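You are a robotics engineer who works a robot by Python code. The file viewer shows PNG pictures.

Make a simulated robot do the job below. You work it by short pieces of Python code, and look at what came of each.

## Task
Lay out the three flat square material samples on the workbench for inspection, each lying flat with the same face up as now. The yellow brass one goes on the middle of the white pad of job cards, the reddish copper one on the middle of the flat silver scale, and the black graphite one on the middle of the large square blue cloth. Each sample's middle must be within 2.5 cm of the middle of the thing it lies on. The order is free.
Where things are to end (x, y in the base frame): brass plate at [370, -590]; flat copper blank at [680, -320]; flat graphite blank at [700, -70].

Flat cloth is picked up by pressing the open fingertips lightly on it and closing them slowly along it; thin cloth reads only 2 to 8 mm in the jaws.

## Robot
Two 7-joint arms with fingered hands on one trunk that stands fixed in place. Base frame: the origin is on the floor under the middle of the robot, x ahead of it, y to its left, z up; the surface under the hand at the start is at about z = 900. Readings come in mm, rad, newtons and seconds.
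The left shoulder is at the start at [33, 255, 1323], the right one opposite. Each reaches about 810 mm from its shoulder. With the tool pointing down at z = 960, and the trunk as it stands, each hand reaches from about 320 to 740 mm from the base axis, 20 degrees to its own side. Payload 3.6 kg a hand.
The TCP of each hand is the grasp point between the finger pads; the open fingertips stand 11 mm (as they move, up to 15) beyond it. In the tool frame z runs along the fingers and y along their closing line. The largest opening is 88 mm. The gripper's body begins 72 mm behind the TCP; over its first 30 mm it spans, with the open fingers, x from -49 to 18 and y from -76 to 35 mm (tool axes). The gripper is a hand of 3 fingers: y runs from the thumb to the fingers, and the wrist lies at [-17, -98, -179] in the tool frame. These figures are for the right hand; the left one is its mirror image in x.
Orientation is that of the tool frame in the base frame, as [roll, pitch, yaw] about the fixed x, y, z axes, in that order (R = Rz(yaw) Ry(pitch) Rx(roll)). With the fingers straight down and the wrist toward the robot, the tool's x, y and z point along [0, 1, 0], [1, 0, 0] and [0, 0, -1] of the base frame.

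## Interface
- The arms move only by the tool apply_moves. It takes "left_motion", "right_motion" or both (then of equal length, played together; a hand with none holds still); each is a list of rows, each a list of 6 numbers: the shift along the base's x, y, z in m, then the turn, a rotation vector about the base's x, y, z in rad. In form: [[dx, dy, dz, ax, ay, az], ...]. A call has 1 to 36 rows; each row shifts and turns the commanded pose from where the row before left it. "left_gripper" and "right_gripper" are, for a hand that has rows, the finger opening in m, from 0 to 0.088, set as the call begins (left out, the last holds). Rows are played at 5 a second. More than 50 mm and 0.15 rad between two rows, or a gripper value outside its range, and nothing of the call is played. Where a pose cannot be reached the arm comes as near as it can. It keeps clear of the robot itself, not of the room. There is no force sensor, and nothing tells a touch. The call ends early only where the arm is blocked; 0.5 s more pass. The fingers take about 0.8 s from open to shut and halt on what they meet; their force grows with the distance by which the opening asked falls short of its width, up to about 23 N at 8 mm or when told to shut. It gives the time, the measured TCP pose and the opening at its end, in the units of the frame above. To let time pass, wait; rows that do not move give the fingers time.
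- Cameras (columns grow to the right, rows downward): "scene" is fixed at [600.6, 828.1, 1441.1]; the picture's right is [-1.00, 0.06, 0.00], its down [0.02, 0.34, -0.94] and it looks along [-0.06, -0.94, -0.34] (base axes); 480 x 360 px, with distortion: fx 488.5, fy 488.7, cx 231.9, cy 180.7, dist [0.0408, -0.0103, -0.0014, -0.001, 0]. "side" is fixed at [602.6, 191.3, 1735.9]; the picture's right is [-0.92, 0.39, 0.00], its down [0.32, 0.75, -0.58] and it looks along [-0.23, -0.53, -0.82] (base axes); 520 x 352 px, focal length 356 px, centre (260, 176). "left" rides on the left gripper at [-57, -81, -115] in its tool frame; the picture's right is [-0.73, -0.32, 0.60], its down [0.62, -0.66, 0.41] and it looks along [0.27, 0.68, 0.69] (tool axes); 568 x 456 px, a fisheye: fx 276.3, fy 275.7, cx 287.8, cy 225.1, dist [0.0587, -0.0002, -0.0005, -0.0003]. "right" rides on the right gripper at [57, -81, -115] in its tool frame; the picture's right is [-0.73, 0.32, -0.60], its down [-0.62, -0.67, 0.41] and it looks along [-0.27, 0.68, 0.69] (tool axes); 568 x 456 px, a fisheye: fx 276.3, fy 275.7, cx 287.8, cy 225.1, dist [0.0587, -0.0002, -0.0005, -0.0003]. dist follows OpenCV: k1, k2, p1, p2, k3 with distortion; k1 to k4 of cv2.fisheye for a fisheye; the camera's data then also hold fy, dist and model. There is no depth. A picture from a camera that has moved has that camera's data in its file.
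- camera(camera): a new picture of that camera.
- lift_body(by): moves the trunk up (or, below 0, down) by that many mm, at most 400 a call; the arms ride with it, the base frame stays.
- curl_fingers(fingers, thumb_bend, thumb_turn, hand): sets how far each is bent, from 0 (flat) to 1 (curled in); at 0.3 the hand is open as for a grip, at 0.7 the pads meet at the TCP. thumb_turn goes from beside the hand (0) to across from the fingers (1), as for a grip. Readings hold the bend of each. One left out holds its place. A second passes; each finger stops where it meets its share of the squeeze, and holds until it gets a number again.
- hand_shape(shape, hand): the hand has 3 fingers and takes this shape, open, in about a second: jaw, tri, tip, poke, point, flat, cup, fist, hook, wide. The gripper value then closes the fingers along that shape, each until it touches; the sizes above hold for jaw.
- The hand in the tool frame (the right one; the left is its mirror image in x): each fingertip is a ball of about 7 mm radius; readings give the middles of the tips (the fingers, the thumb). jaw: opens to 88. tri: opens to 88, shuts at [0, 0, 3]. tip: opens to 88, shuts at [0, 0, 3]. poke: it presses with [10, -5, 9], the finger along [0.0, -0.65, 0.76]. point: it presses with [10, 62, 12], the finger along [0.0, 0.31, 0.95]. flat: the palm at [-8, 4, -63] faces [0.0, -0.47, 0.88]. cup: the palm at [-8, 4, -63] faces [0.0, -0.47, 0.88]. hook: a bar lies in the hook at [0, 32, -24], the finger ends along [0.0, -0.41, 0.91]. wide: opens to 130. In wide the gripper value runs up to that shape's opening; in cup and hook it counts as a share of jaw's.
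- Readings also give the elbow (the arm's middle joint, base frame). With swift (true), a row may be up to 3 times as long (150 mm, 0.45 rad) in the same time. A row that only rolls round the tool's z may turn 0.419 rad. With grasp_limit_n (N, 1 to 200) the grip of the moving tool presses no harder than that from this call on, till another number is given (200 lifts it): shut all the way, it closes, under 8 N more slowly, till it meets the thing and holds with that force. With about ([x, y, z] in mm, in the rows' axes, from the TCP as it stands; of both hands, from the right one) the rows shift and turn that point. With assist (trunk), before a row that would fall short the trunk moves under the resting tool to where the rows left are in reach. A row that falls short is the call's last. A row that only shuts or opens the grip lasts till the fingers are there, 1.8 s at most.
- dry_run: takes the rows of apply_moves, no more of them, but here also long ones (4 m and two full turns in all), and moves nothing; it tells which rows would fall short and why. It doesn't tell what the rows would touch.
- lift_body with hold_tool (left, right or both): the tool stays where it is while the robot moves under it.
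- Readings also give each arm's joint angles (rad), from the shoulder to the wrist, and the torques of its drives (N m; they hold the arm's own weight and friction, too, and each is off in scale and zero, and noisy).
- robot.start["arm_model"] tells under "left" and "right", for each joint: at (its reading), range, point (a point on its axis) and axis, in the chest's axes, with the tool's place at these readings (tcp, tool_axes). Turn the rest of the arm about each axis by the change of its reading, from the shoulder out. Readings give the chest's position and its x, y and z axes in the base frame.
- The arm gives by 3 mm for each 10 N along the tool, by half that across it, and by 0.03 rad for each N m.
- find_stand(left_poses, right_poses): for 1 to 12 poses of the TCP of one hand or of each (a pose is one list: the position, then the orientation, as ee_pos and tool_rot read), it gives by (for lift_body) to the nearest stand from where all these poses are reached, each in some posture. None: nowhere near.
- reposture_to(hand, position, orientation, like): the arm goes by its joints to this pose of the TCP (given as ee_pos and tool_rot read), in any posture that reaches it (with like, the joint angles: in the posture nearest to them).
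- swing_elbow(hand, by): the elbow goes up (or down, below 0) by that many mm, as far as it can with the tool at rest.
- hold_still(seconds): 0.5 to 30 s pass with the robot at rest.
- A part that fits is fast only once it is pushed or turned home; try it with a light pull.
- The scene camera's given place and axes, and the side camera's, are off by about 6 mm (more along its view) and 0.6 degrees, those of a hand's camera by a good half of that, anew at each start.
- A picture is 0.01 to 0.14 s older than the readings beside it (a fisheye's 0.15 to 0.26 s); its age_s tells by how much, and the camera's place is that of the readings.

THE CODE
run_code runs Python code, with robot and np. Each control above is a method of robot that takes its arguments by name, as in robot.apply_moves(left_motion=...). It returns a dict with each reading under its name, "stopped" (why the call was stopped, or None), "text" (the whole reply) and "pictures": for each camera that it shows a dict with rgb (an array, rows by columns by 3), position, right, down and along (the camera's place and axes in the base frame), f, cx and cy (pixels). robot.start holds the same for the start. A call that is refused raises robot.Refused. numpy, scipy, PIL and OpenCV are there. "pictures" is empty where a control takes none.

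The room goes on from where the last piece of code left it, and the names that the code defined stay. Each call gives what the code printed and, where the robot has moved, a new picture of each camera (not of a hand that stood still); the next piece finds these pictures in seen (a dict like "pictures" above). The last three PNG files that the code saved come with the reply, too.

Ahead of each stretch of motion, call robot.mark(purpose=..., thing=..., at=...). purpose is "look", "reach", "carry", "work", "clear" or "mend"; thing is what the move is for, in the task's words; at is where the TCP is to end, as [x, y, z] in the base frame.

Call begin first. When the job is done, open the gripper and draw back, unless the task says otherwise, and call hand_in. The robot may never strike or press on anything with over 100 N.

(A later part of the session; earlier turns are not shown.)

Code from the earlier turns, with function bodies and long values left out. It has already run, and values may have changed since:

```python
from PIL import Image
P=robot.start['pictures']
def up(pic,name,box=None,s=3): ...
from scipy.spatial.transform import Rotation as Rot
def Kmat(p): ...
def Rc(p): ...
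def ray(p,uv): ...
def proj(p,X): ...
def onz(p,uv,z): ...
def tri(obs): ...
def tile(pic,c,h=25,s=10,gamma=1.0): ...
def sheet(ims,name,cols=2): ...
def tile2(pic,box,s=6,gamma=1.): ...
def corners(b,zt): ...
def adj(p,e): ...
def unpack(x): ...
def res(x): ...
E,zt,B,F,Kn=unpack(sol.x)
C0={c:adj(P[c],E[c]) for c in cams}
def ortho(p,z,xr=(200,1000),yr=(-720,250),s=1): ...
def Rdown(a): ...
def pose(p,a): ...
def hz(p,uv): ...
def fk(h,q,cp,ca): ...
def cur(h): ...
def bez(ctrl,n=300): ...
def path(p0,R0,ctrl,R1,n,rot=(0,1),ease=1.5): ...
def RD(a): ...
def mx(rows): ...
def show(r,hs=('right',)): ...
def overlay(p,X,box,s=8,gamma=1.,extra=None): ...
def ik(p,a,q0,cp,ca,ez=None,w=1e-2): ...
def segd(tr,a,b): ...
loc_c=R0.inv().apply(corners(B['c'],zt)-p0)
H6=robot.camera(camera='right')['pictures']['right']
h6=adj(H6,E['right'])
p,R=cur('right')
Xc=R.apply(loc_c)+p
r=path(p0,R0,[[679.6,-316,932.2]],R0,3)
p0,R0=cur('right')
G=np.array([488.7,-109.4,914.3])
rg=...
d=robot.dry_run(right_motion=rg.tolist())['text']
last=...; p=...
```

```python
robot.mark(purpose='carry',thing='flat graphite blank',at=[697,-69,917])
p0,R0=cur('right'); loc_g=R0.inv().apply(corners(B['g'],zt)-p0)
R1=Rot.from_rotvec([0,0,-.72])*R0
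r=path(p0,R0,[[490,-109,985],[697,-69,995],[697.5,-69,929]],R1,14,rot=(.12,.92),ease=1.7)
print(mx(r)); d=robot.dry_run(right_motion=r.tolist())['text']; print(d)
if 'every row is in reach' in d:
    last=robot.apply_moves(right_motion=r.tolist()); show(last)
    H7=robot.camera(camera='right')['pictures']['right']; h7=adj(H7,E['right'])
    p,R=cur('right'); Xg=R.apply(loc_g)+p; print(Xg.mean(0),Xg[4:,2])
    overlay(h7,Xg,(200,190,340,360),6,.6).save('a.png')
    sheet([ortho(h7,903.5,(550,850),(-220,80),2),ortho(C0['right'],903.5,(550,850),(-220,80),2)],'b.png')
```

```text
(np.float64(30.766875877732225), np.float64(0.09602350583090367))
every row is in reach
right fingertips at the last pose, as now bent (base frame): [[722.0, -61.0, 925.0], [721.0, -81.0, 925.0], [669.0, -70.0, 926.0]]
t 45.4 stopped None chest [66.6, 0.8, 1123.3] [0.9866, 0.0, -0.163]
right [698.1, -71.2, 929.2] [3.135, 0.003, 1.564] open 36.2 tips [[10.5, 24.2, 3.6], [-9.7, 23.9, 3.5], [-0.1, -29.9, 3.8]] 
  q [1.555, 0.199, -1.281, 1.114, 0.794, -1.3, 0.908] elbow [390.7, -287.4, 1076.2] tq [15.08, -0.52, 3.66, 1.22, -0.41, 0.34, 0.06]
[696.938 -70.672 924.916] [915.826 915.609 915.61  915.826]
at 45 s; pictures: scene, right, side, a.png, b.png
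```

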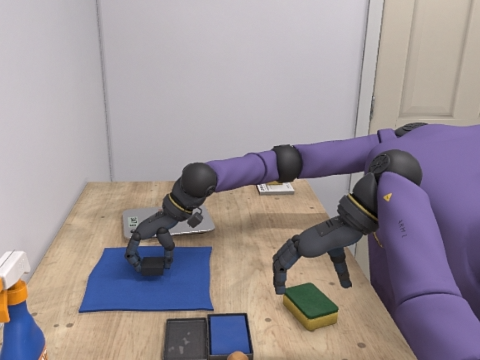

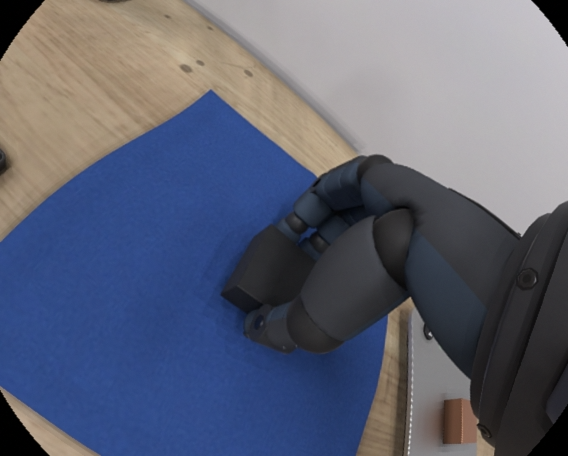

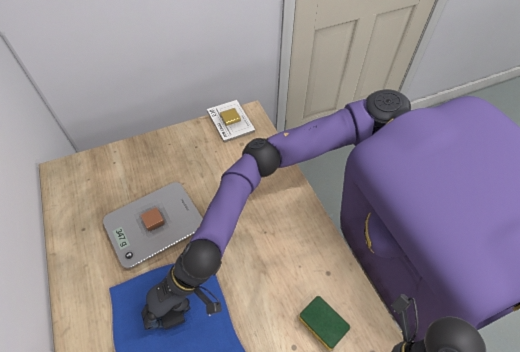

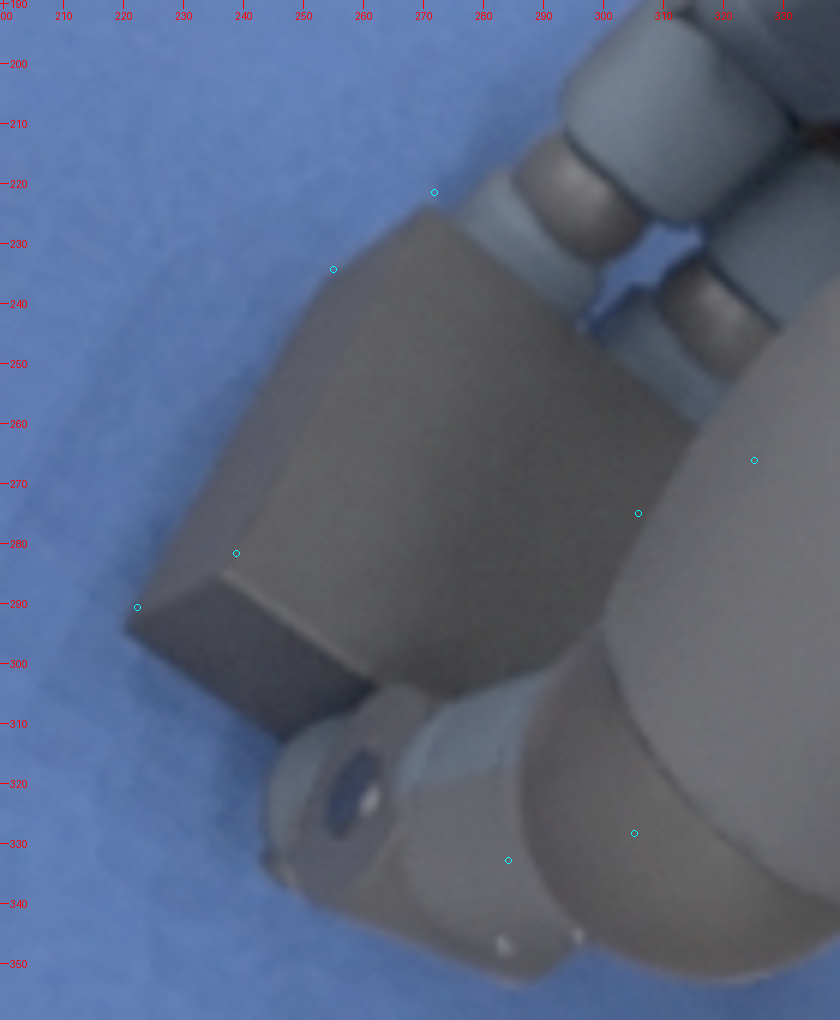

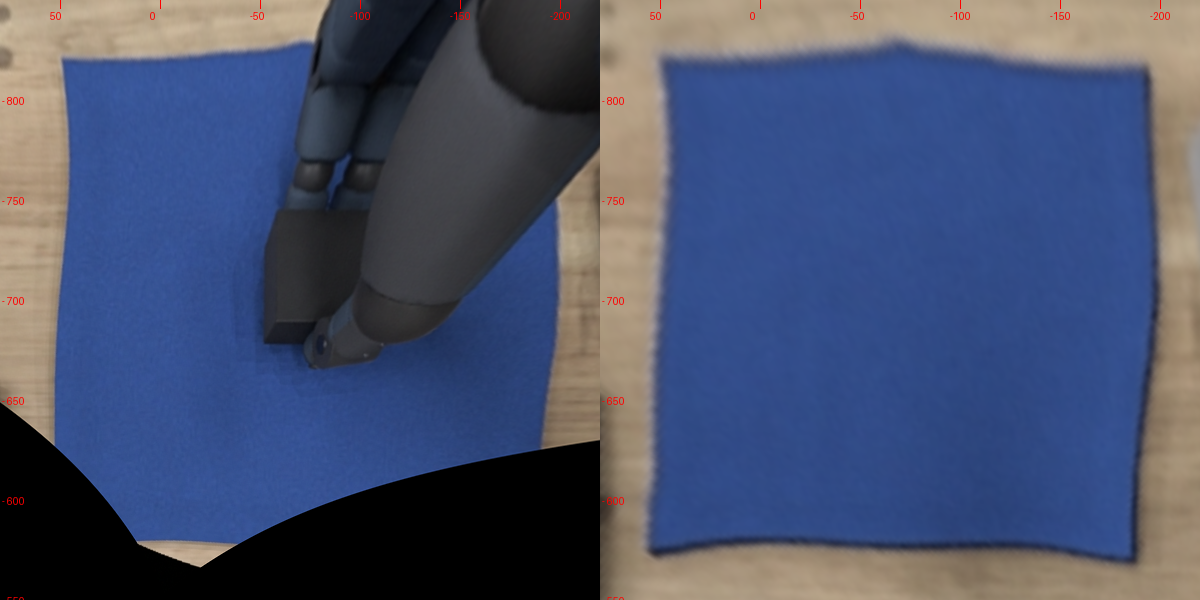

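```python
p0,R0=cur('right')
r=path(p0,R0,[[700,-71,917.8]],R0,3)
last=robot.apply_moves(right_motion=r.tolist()); show(last)
robot.mark(purpose='clear',thing='flat graphite blank',at=[600,-150,1050])
last=robot.apply_moves(right_motion=[[0]*6],right_gripper=0.066); show(last)
p0,R0=cur('right')
r=path(p0,R0,[[p0[0],p0[1],1010],[600,-150,1050]],R0,10,ease=1.7)
print((np.cumsum(r[:,:3],0)*1000+p0).round(1)[:4])
d=robot.dry_run(right_motion=r.tolist())['text']; print(d)
if 'every row is in reach' in d and last['right_opening']>58:
    last=robot.apply_moves(right_motion=r.tolist()); show(last)
```

```text
t 46.3 stopped None chest [66.5, 0.8, 1123.3] [0.9866, -0.0001, -0.1629]
right [700.1, -70.4, 918.3] [3.135, 0.003, 1.564] open 36.2 tips [[9.3, 24.1, 2.8], [-9.7, 23.9, 3.5], [-0.1, -29.9, 3.8]] 
  q [1.538, 0.19, -1.285, 1.098, 0.782, -1.279, 0.909] elbow [387.2, -286.7, 1070.1] tq [14.94, -0.94, 3.27, 1.25, -0.36, 0.2, 0.01]
t 47.5 stopped None chest [66.5, 0.8, 1123.3] [0.9866, -0.0001, -0.1629]
right [700.3, -70.7, 917.8] [3.135, 0.003, 1.566] open 67.8 tips [[10.2, 40.4, 3.9], [-9.9, 39.9, 3.8], [0.8, -41.5, 2.5]] 
  q [1.538, 0.19, -1.285, 1.096, 0.782, -1.278, 0.908] elbow [387.2, -286.7, 1070.1] tq [15.23, -0.33, 3.46, 1.54, -0.36, 0.26, 0.03]
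[[700.2 -70.8 922.4]
 [699.4 -71.4 934.9]
 [695.6 -74.4 955.1]
 [685.8 -82.2 980.4]]
every row is in reach
right fingertips at the last pose, as now bent (base frame): [[639.0, -140.0, 1046.0], [639.0, -160.0, 1046.0], [557.0, -149.0, 1047.0]]
t 49.8 stopped None chest [66.5, -0.1, 1121.5] [0.9865, 0.0, -0.1639]
right [599.1, -150.4, 1050.5] [3.135, 0.001, 1.566] open 67.8 tips [[10.2, 40.4, 3.9], [-9.9, 39.9, 3.8], [0.8, -41.5, 2.5]] 
  q [1.684, 0.559, -1.148, 1.716, 0.993, -1.653, 1.009] elbow [361.0, -396.5, 1119.9] tq [12.89, -0.1, 4.06, 0.01, -0.3, 0.17, -0.02]
at 50 s; pictures: scene, right, side
```

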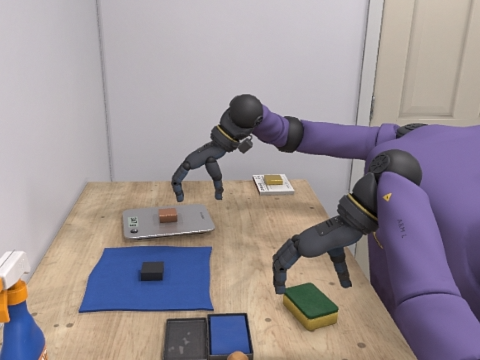

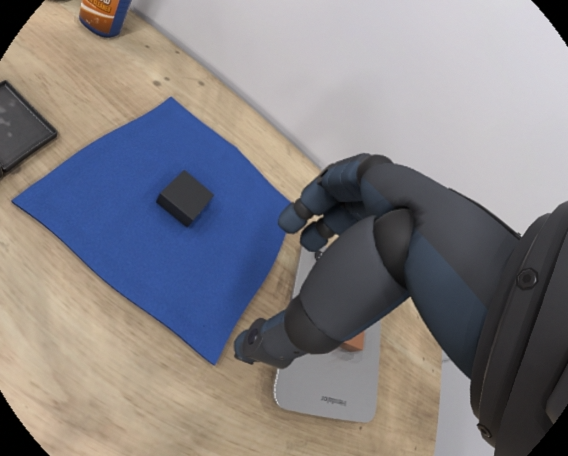

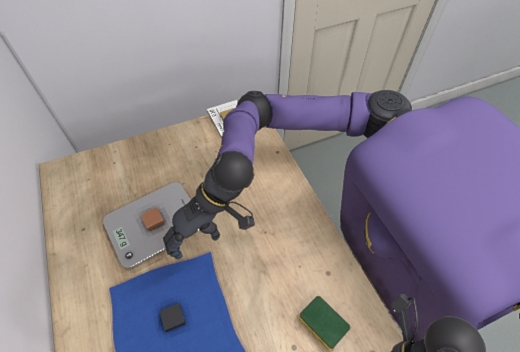

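```python
sc=adj(seen['scene'],E['scene']); sd=adj(seen['side'],E['side']); hr=adj(seen['right'],E['right'])
want=np.r_[corners([368.1,-588.8,.036,50,50,15],911.8),corners([679.5,-317,.153,43,43,19.4],918),corners([699,-71,-.01,43,43,18.4],903.5)]
sheet([overlay(sc,want,(245,160,305,205),10,.8),overlay(sc,want,(138,192,198,237),10,.8),overlay(sc,want,(122,248,182,293),10,.6),overlay(sd,want,(122,196,182,241),10,.8),overlay(sd,want,(142,295,202,340),10,.6),overlay(hr,want,(145,168,225,228),7,.6).resize((600,450))],'a.png')
diff=np.abs(seen['scene']['rgb'].astype(int)-P['scene']['rgb']).max(2)
Image.fromarray(np.clip(diff*3,0,255).astype(np.uint8)).resize((960,720)).save('b.png')
```

```text
at 50 s; pictures: a.png, b.png
```

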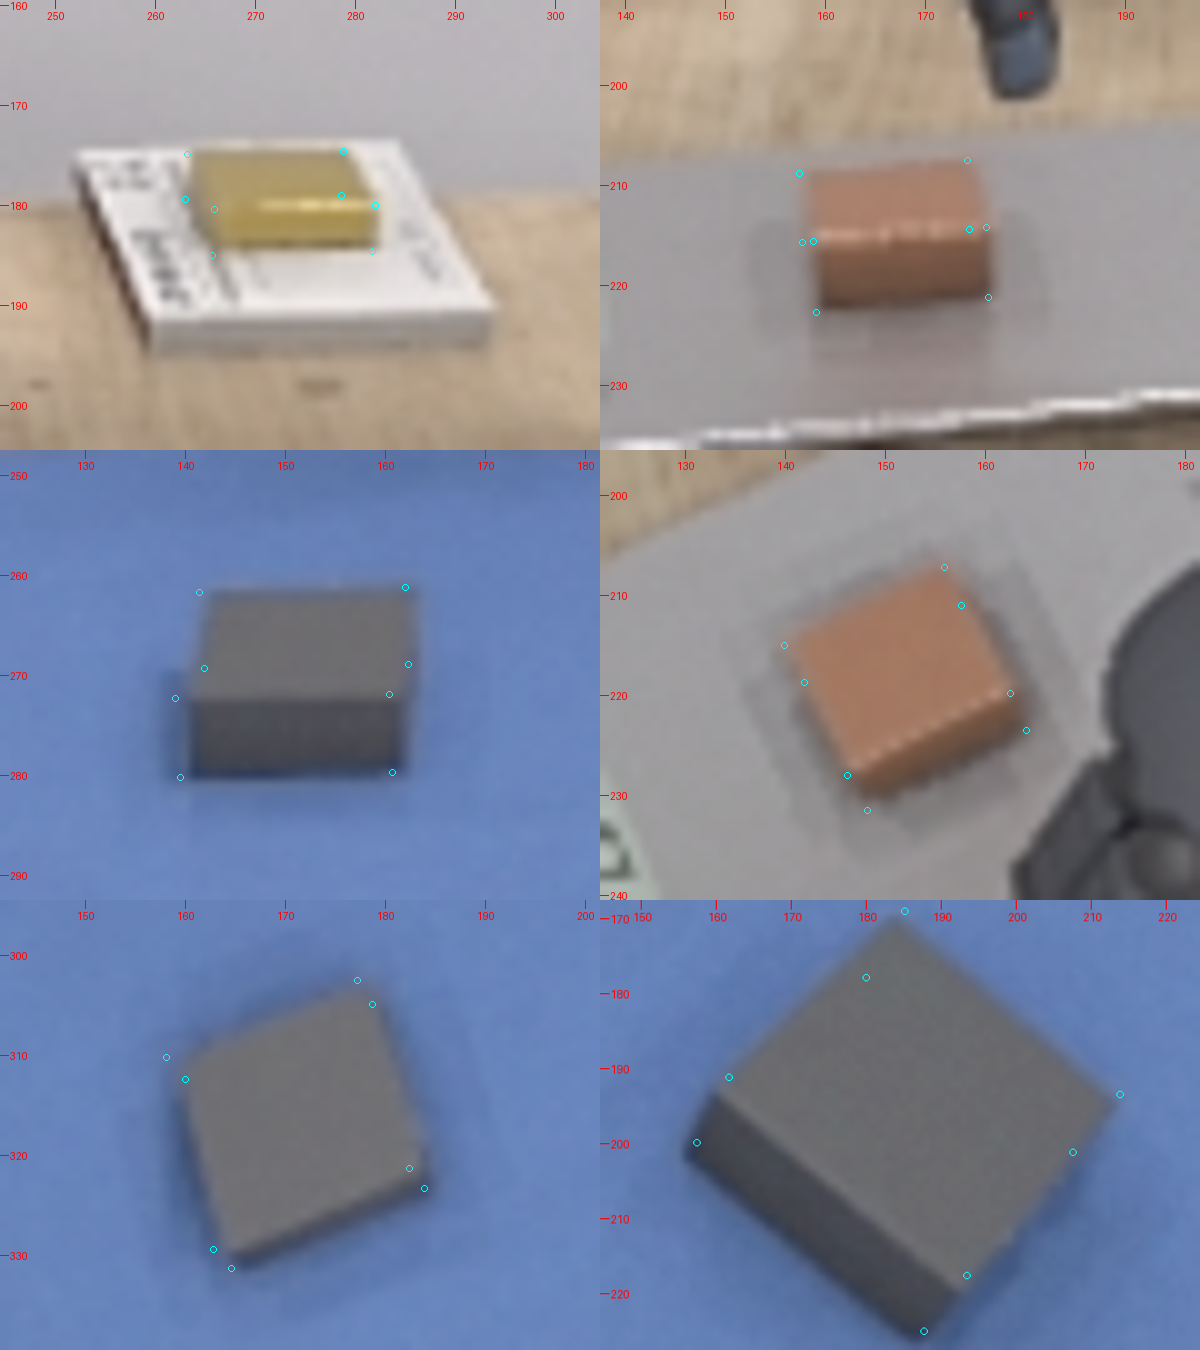

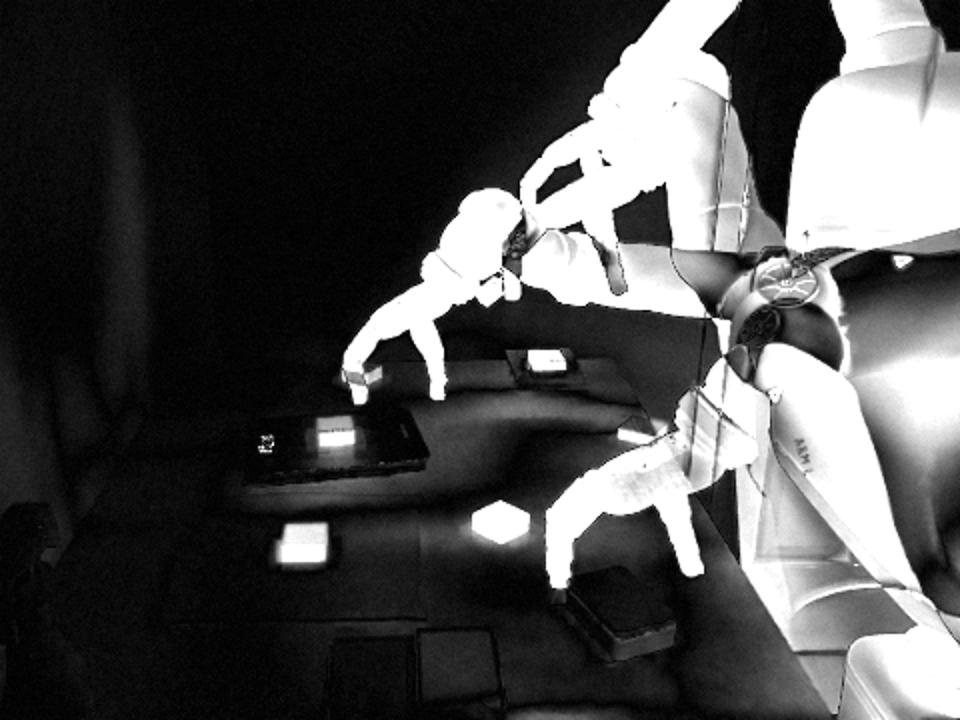

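Request:
hand_in()

```text
Handed in.
```

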